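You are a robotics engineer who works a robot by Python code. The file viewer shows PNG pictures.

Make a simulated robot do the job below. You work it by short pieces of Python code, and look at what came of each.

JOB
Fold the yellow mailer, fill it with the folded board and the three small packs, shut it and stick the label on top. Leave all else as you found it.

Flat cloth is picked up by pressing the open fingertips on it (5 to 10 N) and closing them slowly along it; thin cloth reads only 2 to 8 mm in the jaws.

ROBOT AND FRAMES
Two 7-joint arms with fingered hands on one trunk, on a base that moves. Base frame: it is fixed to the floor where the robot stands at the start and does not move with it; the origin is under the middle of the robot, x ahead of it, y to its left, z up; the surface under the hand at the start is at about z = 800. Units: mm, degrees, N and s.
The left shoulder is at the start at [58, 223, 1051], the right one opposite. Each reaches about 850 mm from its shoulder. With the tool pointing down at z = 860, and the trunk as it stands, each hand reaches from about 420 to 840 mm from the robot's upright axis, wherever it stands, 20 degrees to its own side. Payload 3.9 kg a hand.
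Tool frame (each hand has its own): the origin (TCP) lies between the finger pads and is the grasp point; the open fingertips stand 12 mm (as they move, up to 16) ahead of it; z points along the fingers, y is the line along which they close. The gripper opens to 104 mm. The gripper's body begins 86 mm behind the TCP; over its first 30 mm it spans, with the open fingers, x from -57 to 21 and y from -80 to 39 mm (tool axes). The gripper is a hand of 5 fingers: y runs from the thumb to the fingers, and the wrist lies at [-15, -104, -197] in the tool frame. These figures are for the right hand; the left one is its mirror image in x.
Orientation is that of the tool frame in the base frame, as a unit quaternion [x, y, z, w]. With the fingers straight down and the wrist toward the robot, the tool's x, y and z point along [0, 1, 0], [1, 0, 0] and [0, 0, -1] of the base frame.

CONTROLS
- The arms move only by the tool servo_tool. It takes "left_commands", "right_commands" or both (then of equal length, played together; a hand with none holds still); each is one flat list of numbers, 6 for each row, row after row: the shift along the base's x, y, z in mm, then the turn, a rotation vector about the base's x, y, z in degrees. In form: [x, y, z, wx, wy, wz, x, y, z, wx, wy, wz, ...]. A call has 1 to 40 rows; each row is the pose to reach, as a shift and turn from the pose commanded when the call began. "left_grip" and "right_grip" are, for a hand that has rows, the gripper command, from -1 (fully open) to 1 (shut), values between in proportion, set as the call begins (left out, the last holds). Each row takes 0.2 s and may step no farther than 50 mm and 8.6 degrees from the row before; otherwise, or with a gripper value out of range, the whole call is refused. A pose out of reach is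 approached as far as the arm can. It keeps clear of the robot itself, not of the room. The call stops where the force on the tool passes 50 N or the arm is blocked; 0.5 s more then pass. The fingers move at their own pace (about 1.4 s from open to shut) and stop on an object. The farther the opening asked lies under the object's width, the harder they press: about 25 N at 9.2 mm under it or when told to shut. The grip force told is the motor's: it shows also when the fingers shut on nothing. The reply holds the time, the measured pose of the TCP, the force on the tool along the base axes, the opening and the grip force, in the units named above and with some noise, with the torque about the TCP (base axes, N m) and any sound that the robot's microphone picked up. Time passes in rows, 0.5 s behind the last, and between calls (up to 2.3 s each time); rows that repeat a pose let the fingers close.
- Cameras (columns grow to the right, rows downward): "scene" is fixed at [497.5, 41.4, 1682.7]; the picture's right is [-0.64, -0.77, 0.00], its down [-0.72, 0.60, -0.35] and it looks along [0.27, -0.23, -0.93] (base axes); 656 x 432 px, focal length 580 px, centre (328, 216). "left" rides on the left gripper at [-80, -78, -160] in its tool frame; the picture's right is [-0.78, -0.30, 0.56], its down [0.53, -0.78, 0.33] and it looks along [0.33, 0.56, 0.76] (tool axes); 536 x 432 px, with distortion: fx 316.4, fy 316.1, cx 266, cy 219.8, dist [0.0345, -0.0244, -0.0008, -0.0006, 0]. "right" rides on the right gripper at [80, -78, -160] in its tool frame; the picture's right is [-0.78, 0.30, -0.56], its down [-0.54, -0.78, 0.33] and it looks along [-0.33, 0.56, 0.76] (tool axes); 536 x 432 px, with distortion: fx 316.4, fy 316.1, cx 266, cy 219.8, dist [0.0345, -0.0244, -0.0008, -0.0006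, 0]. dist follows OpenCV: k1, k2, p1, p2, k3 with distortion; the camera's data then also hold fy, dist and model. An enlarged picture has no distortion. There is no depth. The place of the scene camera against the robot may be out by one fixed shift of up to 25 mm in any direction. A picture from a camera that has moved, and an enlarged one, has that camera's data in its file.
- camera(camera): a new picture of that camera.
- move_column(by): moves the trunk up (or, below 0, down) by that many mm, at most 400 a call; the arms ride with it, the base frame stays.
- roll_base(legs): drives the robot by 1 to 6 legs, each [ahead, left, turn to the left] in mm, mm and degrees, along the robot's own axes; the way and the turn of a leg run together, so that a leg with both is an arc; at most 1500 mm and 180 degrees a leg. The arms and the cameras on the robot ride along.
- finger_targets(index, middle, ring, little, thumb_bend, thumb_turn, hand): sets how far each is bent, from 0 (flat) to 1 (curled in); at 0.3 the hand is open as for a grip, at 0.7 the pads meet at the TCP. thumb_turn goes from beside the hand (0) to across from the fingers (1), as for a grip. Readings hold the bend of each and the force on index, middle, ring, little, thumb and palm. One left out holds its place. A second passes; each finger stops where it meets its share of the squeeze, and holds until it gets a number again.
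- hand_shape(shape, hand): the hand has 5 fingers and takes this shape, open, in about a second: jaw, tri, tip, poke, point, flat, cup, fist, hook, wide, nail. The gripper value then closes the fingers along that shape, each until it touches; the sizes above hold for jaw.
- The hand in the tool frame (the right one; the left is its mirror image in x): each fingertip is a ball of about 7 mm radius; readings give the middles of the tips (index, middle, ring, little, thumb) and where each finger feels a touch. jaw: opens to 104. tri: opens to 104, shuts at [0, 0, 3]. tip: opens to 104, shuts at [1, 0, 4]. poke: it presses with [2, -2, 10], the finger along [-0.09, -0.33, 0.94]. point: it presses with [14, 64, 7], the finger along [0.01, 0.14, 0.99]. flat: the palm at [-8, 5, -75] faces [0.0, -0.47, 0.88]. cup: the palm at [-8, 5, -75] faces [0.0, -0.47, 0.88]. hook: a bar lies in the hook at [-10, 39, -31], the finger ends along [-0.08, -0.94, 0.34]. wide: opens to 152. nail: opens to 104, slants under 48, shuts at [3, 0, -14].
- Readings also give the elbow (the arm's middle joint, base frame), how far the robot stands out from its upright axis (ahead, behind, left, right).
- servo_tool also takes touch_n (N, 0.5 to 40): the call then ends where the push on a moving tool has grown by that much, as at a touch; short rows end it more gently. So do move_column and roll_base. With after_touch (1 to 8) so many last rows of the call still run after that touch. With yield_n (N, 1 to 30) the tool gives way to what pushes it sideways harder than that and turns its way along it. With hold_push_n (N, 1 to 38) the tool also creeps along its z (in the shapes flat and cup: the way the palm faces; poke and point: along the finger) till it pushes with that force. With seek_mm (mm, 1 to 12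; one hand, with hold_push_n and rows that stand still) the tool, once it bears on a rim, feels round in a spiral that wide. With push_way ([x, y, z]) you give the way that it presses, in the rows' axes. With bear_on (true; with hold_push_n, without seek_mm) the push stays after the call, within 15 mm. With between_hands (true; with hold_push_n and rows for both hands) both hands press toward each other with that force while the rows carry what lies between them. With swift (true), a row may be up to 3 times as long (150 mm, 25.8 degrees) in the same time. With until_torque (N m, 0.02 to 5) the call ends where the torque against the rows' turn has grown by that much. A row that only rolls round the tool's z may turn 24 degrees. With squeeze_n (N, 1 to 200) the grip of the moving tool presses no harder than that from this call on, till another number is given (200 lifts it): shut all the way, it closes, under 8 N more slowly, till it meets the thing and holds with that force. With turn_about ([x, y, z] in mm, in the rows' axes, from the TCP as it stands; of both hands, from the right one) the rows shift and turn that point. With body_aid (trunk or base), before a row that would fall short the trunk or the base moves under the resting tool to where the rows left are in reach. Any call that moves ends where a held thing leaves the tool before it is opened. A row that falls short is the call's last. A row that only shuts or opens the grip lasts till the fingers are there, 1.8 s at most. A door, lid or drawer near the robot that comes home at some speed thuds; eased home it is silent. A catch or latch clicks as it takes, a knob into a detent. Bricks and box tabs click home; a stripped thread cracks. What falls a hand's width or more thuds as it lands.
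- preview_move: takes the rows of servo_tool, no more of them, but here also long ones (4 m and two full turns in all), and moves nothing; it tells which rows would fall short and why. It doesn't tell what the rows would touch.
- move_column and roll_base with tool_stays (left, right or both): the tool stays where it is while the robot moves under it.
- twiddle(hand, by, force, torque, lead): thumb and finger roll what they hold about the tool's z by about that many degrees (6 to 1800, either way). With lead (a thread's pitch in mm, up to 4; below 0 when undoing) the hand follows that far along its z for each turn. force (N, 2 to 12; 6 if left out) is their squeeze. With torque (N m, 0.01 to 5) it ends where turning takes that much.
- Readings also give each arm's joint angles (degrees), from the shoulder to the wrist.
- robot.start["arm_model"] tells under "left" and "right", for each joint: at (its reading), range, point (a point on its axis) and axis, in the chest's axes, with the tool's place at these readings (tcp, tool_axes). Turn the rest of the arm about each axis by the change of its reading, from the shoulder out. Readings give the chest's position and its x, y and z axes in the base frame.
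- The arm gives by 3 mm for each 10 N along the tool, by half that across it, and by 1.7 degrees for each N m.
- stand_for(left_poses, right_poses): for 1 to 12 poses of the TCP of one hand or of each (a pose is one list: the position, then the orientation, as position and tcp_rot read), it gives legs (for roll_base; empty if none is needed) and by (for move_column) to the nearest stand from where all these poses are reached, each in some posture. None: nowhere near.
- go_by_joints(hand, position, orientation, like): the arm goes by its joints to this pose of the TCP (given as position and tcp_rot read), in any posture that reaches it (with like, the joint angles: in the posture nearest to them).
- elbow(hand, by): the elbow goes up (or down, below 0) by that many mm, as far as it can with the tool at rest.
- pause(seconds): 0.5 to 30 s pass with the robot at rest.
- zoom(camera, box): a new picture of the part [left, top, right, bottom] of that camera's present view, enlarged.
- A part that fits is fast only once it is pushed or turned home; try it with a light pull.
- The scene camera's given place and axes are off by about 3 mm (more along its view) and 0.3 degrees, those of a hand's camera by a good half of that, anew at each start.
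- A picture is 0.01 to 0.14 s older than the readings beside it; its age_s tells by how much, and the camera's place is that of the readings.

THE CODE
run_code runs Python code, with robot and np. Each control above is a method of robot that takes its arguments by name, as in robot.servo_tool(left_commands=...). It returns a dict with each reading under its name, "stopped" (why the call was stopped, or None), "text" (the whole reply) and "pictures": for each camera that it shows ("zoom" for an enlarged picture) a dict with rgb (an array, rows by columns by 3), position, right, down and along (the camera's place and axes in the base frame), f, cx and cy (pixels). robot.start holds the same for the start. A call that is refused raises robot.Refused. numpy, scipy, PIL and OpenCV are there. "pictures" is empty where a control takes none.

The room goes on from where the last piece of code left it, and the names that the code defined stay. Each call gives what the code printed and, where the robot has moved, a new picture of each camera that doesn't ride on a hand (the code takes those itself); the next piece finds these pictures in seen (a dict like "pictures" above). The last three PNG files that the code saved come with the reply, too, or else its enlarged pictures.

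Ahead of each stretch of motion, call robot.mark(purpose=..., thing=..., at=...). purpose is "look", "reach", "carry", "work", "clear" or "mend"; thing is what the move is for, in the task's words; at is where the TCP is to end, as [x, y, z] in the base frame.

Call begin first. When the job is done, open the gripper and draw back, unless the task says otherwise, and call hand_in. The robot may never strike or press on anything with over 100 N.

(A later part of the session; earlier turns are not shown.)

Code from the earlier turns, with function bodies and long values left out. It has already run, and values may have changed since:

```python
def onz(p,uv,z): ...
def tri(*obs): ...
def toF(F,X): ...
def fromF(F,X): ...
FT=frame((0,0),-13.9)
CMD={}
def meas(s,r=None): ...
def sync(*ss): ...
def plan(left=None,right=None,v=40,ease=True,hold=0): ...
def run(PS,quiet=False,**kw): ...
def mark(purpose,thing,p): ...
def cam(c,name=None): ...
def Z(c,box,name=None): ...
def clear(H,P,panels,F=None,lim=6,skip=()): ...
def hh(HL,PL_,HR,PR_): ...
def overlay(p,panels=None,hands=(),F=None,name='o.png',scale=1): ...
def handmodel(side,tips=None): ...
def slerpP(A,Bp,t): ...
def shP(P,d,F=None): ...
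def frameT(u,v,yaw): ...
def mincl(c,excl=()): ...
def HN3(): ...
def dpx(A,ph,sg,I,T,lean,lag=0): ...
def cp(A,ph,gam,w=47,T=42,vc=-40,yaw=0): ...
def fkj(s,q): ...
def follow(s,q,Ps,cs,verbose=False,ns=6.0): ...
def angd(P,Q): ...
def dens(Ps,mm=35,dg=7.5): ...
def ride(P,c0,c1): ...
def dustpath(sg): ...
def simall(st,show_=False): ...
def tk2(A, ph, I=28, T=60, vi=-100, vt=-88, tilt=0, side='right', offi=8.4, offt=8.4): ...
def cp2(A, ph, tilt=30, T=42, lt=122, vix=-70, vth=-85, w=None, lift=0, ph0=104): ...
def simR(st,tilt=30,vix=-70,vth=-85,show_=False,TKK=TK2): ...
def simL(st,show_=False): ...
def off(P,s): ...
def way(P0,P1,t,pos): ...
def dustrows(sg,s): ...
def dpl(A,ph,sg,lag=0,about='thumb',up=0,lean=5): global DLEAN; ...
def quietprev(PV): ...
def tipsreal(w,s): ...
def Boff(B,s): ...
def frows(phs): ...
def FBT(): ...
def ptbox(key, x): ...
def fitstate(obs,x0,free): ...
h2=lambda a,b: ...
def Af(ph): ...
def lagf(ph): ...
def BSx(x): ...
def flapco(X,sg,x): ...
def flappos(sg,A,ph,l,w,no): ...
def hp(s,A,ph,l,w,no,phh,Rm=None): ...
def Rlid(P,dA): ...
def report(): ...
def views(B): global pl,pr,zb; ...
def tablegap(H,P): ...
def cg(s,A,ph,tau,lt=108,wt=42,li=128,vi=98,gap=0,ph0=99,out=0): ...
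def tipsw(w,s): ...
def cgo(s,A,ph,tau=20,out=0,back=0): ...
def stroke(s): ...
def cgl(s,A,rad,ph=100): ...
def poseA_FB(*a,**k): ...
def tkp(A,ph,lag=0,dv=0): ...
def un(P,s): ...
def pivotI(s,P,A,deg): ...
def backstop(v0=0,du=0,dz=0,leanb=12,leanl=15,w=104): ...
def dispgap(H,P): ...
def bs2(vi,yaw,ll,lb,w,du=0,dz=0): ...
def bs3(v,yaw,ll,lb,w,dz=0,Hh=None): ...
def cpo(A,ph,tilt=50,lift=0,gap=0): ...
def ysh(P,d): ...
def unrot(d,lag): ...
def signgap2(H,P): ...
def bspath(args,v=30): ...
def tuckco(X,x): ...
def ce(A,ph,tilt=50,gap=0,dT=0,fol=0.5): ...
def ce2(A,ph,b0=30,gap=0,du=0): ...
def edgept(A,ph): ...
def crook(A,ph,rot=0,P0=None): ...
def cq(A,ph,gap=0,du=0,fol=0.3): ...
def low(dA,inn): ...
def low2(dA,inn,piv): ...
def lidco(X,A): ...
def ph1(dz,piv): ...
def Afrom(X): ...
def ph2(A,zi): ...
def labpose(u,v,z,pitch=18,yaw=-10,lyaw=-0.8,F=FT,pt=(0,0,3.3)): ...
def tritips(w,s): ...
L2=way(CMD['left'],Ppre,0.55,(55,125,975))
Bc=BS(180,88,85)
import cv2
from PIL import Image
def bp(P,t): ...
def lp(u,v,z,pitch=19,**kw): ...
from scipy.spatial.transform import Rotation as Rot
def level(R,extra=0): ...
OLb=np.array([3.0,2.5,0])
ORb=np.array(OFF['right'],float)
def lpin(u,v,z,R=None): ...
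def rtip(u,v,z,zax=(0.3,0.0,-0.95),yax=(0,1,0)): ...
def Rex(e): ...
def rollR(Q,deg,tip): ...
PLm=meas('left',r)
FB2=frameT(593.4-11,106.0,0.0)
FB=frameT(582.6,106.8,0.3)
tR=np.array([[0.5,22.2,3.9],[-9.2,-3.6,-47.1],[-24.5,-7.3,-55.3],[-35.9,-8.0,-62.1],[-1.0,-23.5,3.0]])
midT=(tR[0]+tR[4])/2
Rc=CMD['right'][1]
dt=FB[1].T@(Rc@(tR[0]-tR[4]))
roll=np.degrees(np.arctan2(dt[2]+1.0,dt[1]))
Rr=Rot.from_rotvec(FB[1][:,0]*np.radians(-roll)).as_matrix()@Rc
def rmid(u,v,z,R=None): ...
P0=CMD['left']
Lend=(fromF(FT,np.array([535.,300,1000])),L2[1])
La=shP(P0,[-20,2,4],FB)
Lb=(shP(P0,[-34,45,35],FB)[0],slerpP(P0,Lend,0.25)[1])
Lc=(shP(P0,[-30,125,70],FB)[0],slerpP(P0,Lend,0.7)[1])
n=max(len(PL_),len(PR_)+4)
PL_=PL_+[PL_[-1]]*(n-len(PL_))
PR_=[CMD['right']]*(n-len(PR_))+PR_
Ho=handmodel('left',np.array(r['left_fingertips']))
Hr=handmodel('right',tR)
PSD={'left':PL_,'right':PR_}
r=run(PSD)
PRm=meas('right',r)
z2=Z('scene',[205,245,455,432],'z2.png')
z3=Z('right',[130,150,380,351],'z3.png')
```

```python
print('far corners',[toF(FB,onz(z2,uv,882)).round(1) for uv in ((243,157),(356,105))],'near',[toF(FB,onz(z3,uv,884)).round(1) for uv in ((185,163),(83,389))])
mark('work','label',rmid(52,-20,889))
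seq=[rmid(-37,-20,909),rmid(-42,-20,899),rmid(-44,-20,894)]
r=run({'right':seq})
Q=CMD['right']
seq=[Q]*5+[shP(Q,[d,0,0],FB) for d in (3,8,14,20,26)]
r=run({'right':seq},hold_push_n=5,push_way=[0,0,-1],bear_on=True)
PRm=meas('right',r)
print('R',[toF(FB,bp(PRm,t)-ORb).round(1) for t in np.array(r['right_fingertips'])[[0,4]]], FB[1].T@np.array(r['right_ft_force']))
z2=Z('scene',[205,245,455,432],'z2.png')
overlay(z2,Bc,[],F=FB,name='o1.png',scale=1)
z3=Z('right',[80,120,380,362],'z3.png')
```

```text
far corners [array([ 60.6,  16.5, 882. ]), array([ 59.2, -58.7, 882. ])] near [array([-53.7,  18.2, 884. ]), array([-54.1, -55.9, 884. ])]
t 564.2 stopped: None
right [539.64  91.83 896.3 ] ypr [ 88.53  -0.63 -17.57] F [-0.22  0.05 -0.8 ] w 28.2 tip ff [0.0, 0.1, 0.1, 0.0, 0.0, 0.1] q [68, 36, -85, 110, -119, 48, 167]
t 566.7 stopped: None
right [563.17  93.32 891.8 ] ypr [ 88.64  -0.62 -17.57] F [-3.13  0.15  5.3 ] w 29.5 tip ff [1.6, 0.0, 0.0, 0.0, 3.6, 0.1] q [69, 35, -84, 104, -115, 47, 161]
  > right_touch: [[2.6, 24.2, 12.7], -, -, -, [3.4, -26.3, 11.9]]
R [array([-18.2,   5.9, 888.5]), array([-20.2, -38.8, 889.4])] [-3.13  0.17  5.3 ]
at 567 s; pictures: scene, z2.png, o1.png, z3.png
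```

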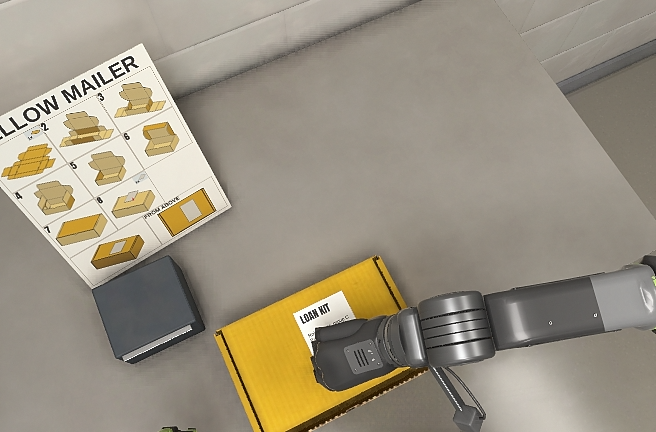

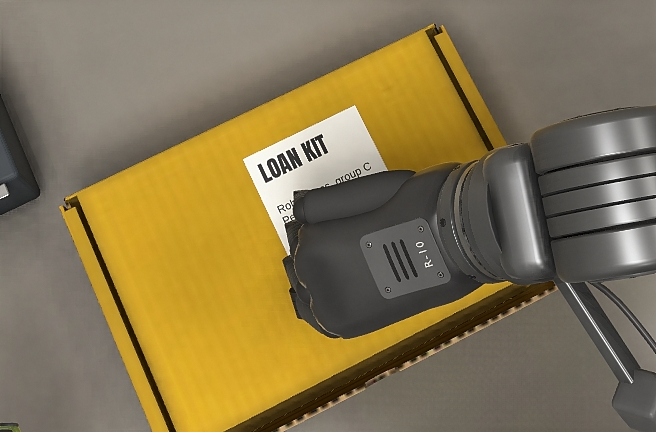

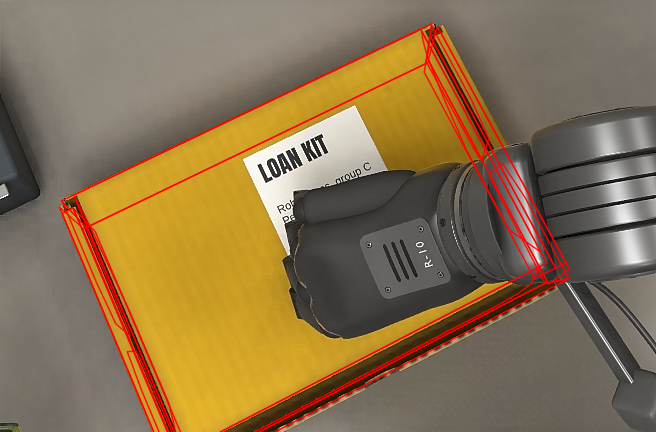

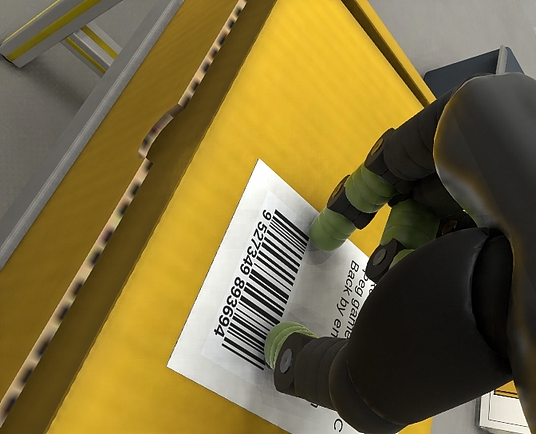

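```python
Q=CMD['right']
ds=(4,10,17,24,31,38,45,52,58,64,69,72)
seq=[shP(Q,[d,-3.5*min(1,d/40),0],FB) for d in ds]
mark('work','label',seq[-1])
r=run({'right':seq},hold_push_n=5,push_way=[0,0,-1])
PRm=meas('right',r)
print('R',[toF(FB,bp(PRm,t)-ORb).round(1) for t in np.array(r['right_fingertips'])[[0,4]]], FB[1].T@np.array(r['right_ft_force']))
z2=Z('scene',[205,245,455,432],'z2.png')
z3=Z('right',[20,60,380,350],'z3.png')
z1=Z('left',[396,200,536,313],'z1.png')
```

```text
t 569.6 stopped: None
right [636.29  90.09 892.3 ] ypr [ 88.62  -0.5  -17.58] F [-2.23 -0.14  6.4 ] w 32.9 tip ff [0.0, 0.0, 0.0, 0.0, 5.6, 0.0] q [70, 30, -82, 87, -102, 46, 144]
  > right_touch: [-, -, -, -, [4.1, -27.4, 12.5]]
R [array([ 54.6,   3.1, 889.8]), array([ 52.9, -42.4, 890. ])] [-2.23 -0.13  6.4 ]
at 570 s; pictures: scene, z2.png, z3.png, z1.png
```

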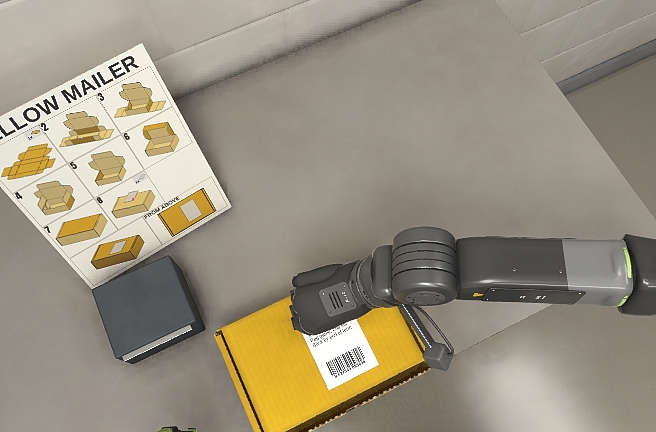

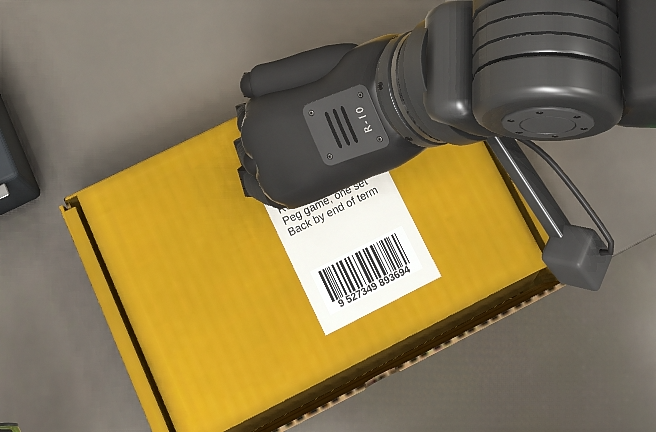

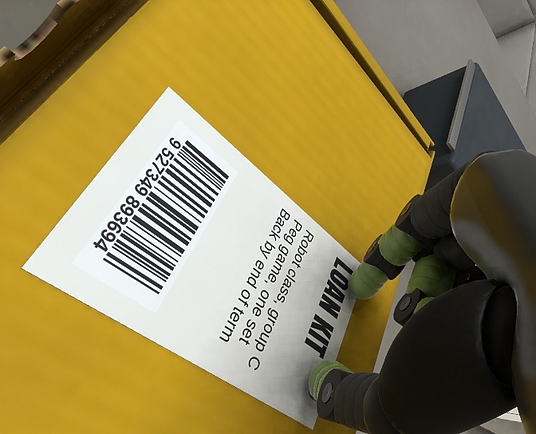

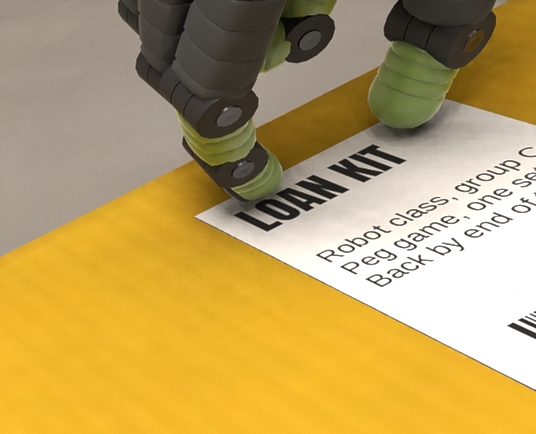

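```python
sync('right')
Q=CMD['right']
Rend=(shP(Q,[-70,-215,125],FB)[0],Q[1])
PR_=plan(right=[shP(Q,[-1,-3,28],FB),shP(Q,[-22,-75,85],FB),Rend],v=36)['right']
PSE={'left':[CMD['left']]*len(PR_),'right':PR_}
Hro=handmodel('right',tipsw(104,'right'))
print([(toF(FB,P[0]).round(0).tolist(),mincl(clear(Hro,P,Bc,F=FB,lim=60))) for P in PR_])
pv=quietprev(PSE); print(pv)
if 'every row' in pv:
    mark('clear','label',Rend)
    r=run(PSE,left_grip=-1,right_grip=-1)
    z2=Z('scene',[195,235,455,432],'z2.png')
    pl=cam('left','l_end.png'); pr=cam('right','r_end.png')
```

```text
[([53.0, -18.0, 906.0], (15, 'index3-lid')), ([52.0, -21.0, 924.0], (33, 'index3-lid')), ([48.0, -35.0, 943.0], (51, 'index3-lid')), ([41.0, -61.0, 962.0], (99, '')), ([32.0, -91.0, 977.0], (99, '')), ([23.0, -119.0, 989.0], (99, '')), ([14.0, -147.0, 1000.0], (99, '')), ([4.0, -175.0, 1008.0], (99, '')), ([-5.0, -199.0, 1014.0], (99, '')), ([-12.0, -219.0, 1016.0], (99, '')), ([-16.0, -232.0, 1017.0], (99, ''))]
every row is in reach
t 573.0 stopped: None
left [536.52 297.6  998.2 ] ypr [ -7.37 -40.32 -18.  ] F [-0.7  -0.48 -1.1 ] w 103.4 tri ff [0.0, 0.0, 0.0, 0.0, 0.0, 0.0] q [82, 76, -112, 131, -35, -34, 126]
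right [ 566.8  -126.55 1016.7 ] ypr [ 88.65  -0.73 -17.55] F [-0.05  0.61 -0.1 ] w 97.9 tip ff [0.0, 0.0, 0.0, 0.0, 0.0, 0.0] q [73, 68, -68, 111, -78, 59, 128]
at 573 s; pictures: scene, z2.png, l_end.png, r_end.png
```

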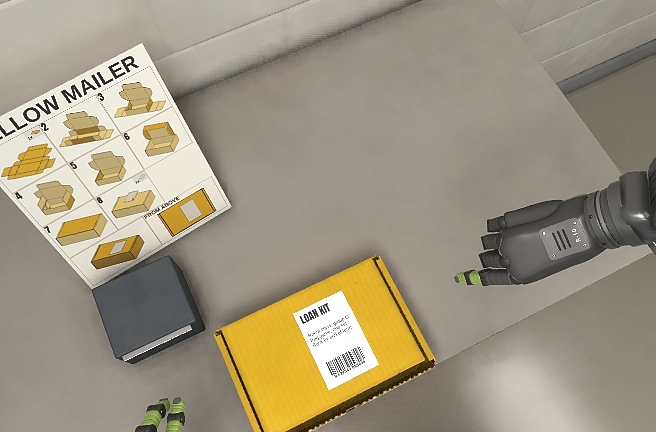

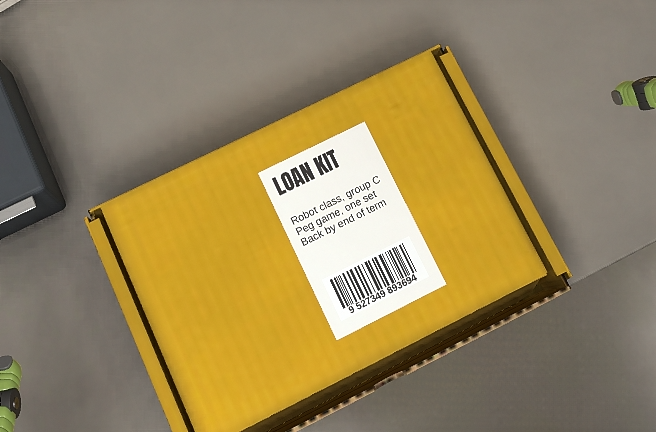

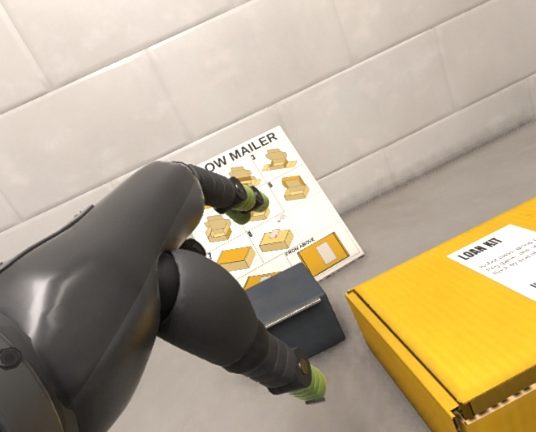

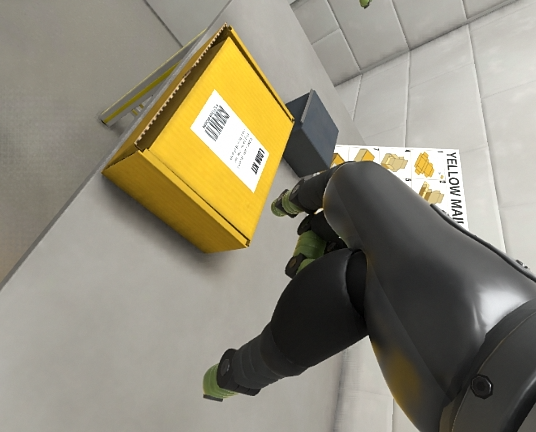

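```python
z3=Z('right',[85,10,305,265],'z3.png')
z1=Z('left',[340,210,536,432],'z1.png')
C=np.array([toF(FB,onz(z2,uv,882)) for uv in ((259,171),(363,122),(445,285),(337,339))]); print('label',C.round(1),C.mean(0).round(1))
for nm,a,b in (('labNR',(191,128),(445,285)),('labFR',(254,193),(363,122)),('labNL',(215,90),(337,339)),('labFL',(269,158),(259,171)),('lidFR',(139,149),(549,275))):
    X,e=tri((pr,a),(z2,b)); print(nm,toF(FB,X).round(1),e)
print('box front base corners T',[toF(FT,fromF(FB,np.array([-82.5,v,800.]))).round(1) for v in (-127,127)])
overlay(z3,Bc,[],F=FB,name='o1.png',scale=2)
```

```text
label [[ 60.4  16.1 882. ]
 [ 59.6 -57.1 882. ]
 [-53.6 -56.5 882. ]
 [-52.9  16.9 882. ]] [  3.4 -20.2 882. ]
labNR [-52.2 -57.4 878. ] [1.2, 1.2]
labFR [ 61.2 -58.  880.5] [1.3, 1.3]
labNL [-51.7  16.6 878. ] [1.0, 1.0]
labFL [ 64.   14.7 877.7] [2.9, 2.9]
lidFR [ -77.7 -118.9  869. ] [1.7, 1.7]
box front base corners T [array([500.8, -20.6, 800. ]), array([499.4, 233.4, 800. ])]
at 573 s; pictures: z3.png, z1.png, o1.png
```

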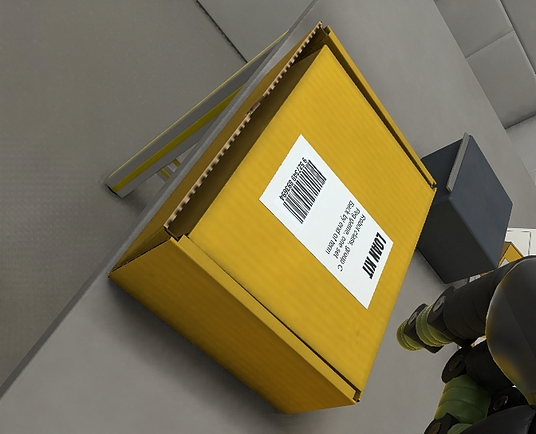

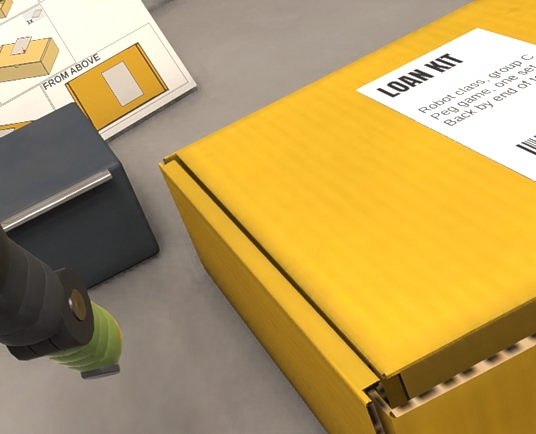

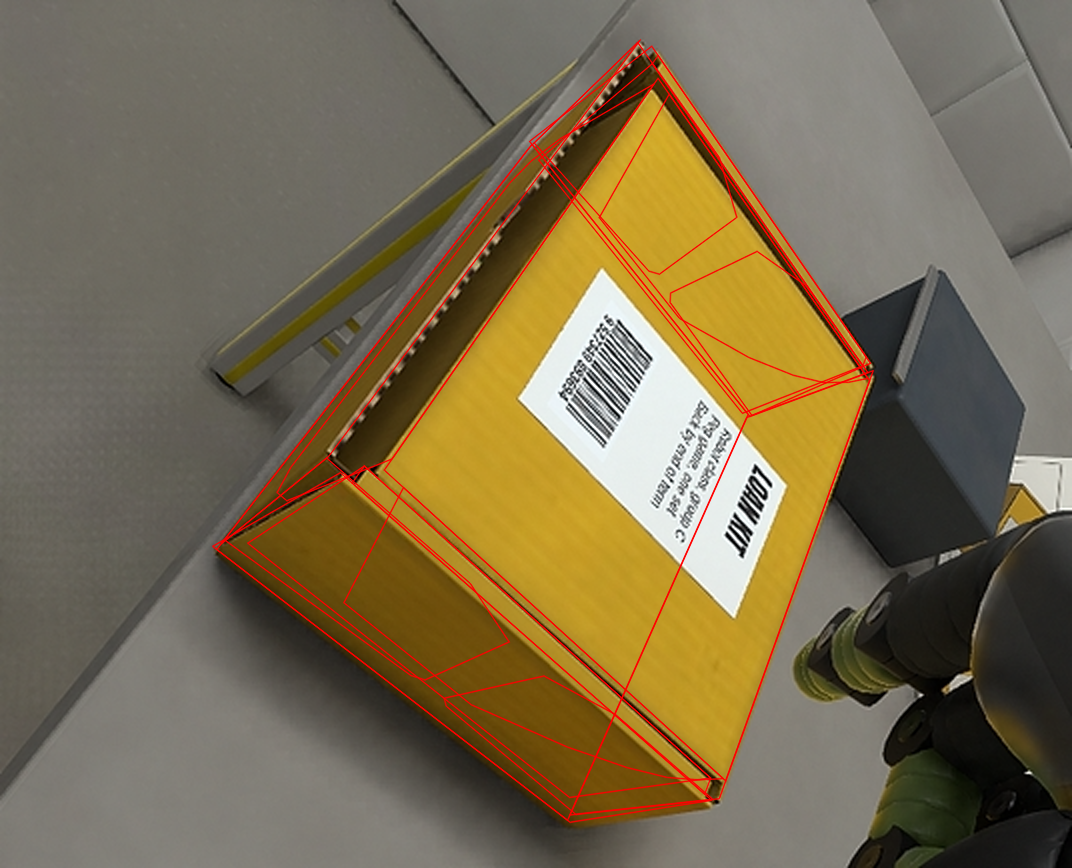

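```python
s0=robot.start['pictures']['scene']['rgb']; s1=cam('scene','s_end.png')['rgb']
Image.fromarray(np.vstack([s0,s1])).save('cmp.png')
g0=cv2.cvtColor(s0,cv2.COLOR_RGB2GRAY).astype(np.float32); g1=cv2.cvtColor(s1,cv2.COLOR_RGB2GRAY).astype(np.float32)
for nm,(l,t,rr,b) in dict(sign=(20,50,200,230),disp=(88,252,135,330)).items():
    print(nm,cv2.phaseCorrelate(g0[t:b,l:rr].copy(),g1[t:b,l:rr].copy()))
```

```text
sign ((-0.003068315787700726, 0.0020157320871589945), 0.9975160800454057)
disp ((-0.0035160587696374535, -0.15011498247464772), 0.6004537833233674)
at 573 s; pictures: s_end.png, cmp.png
```

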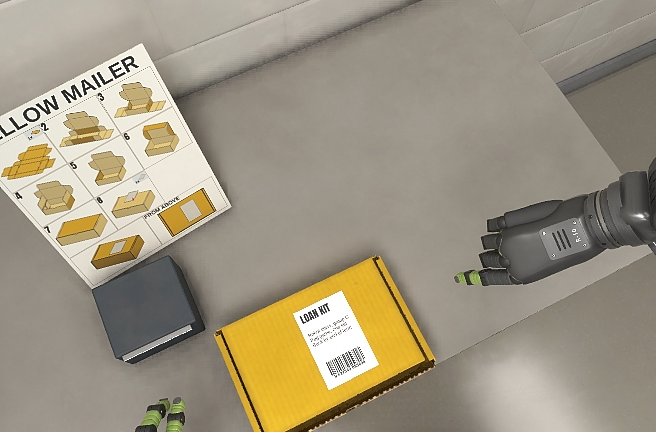

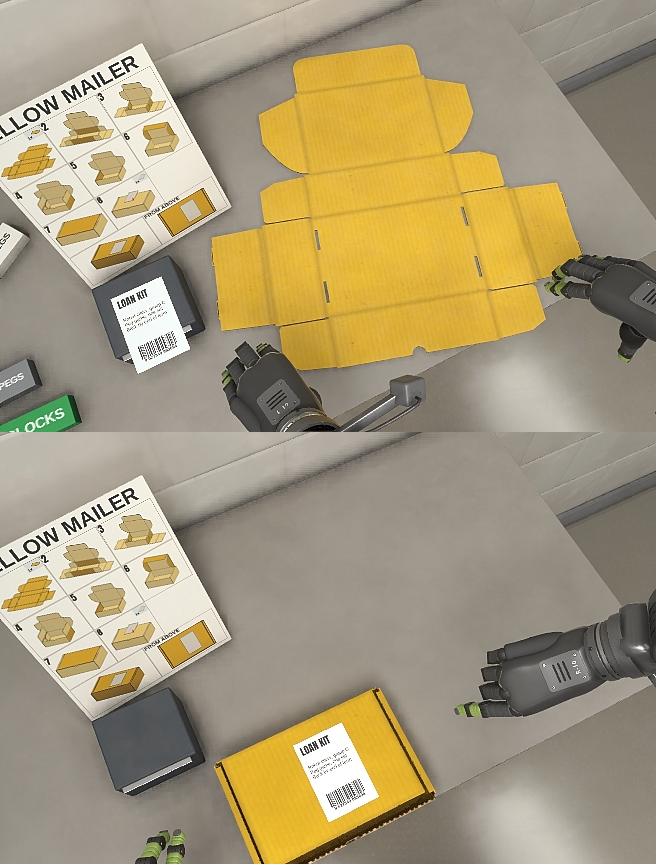

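Request:
hand_in()

```text
Handed in.
```

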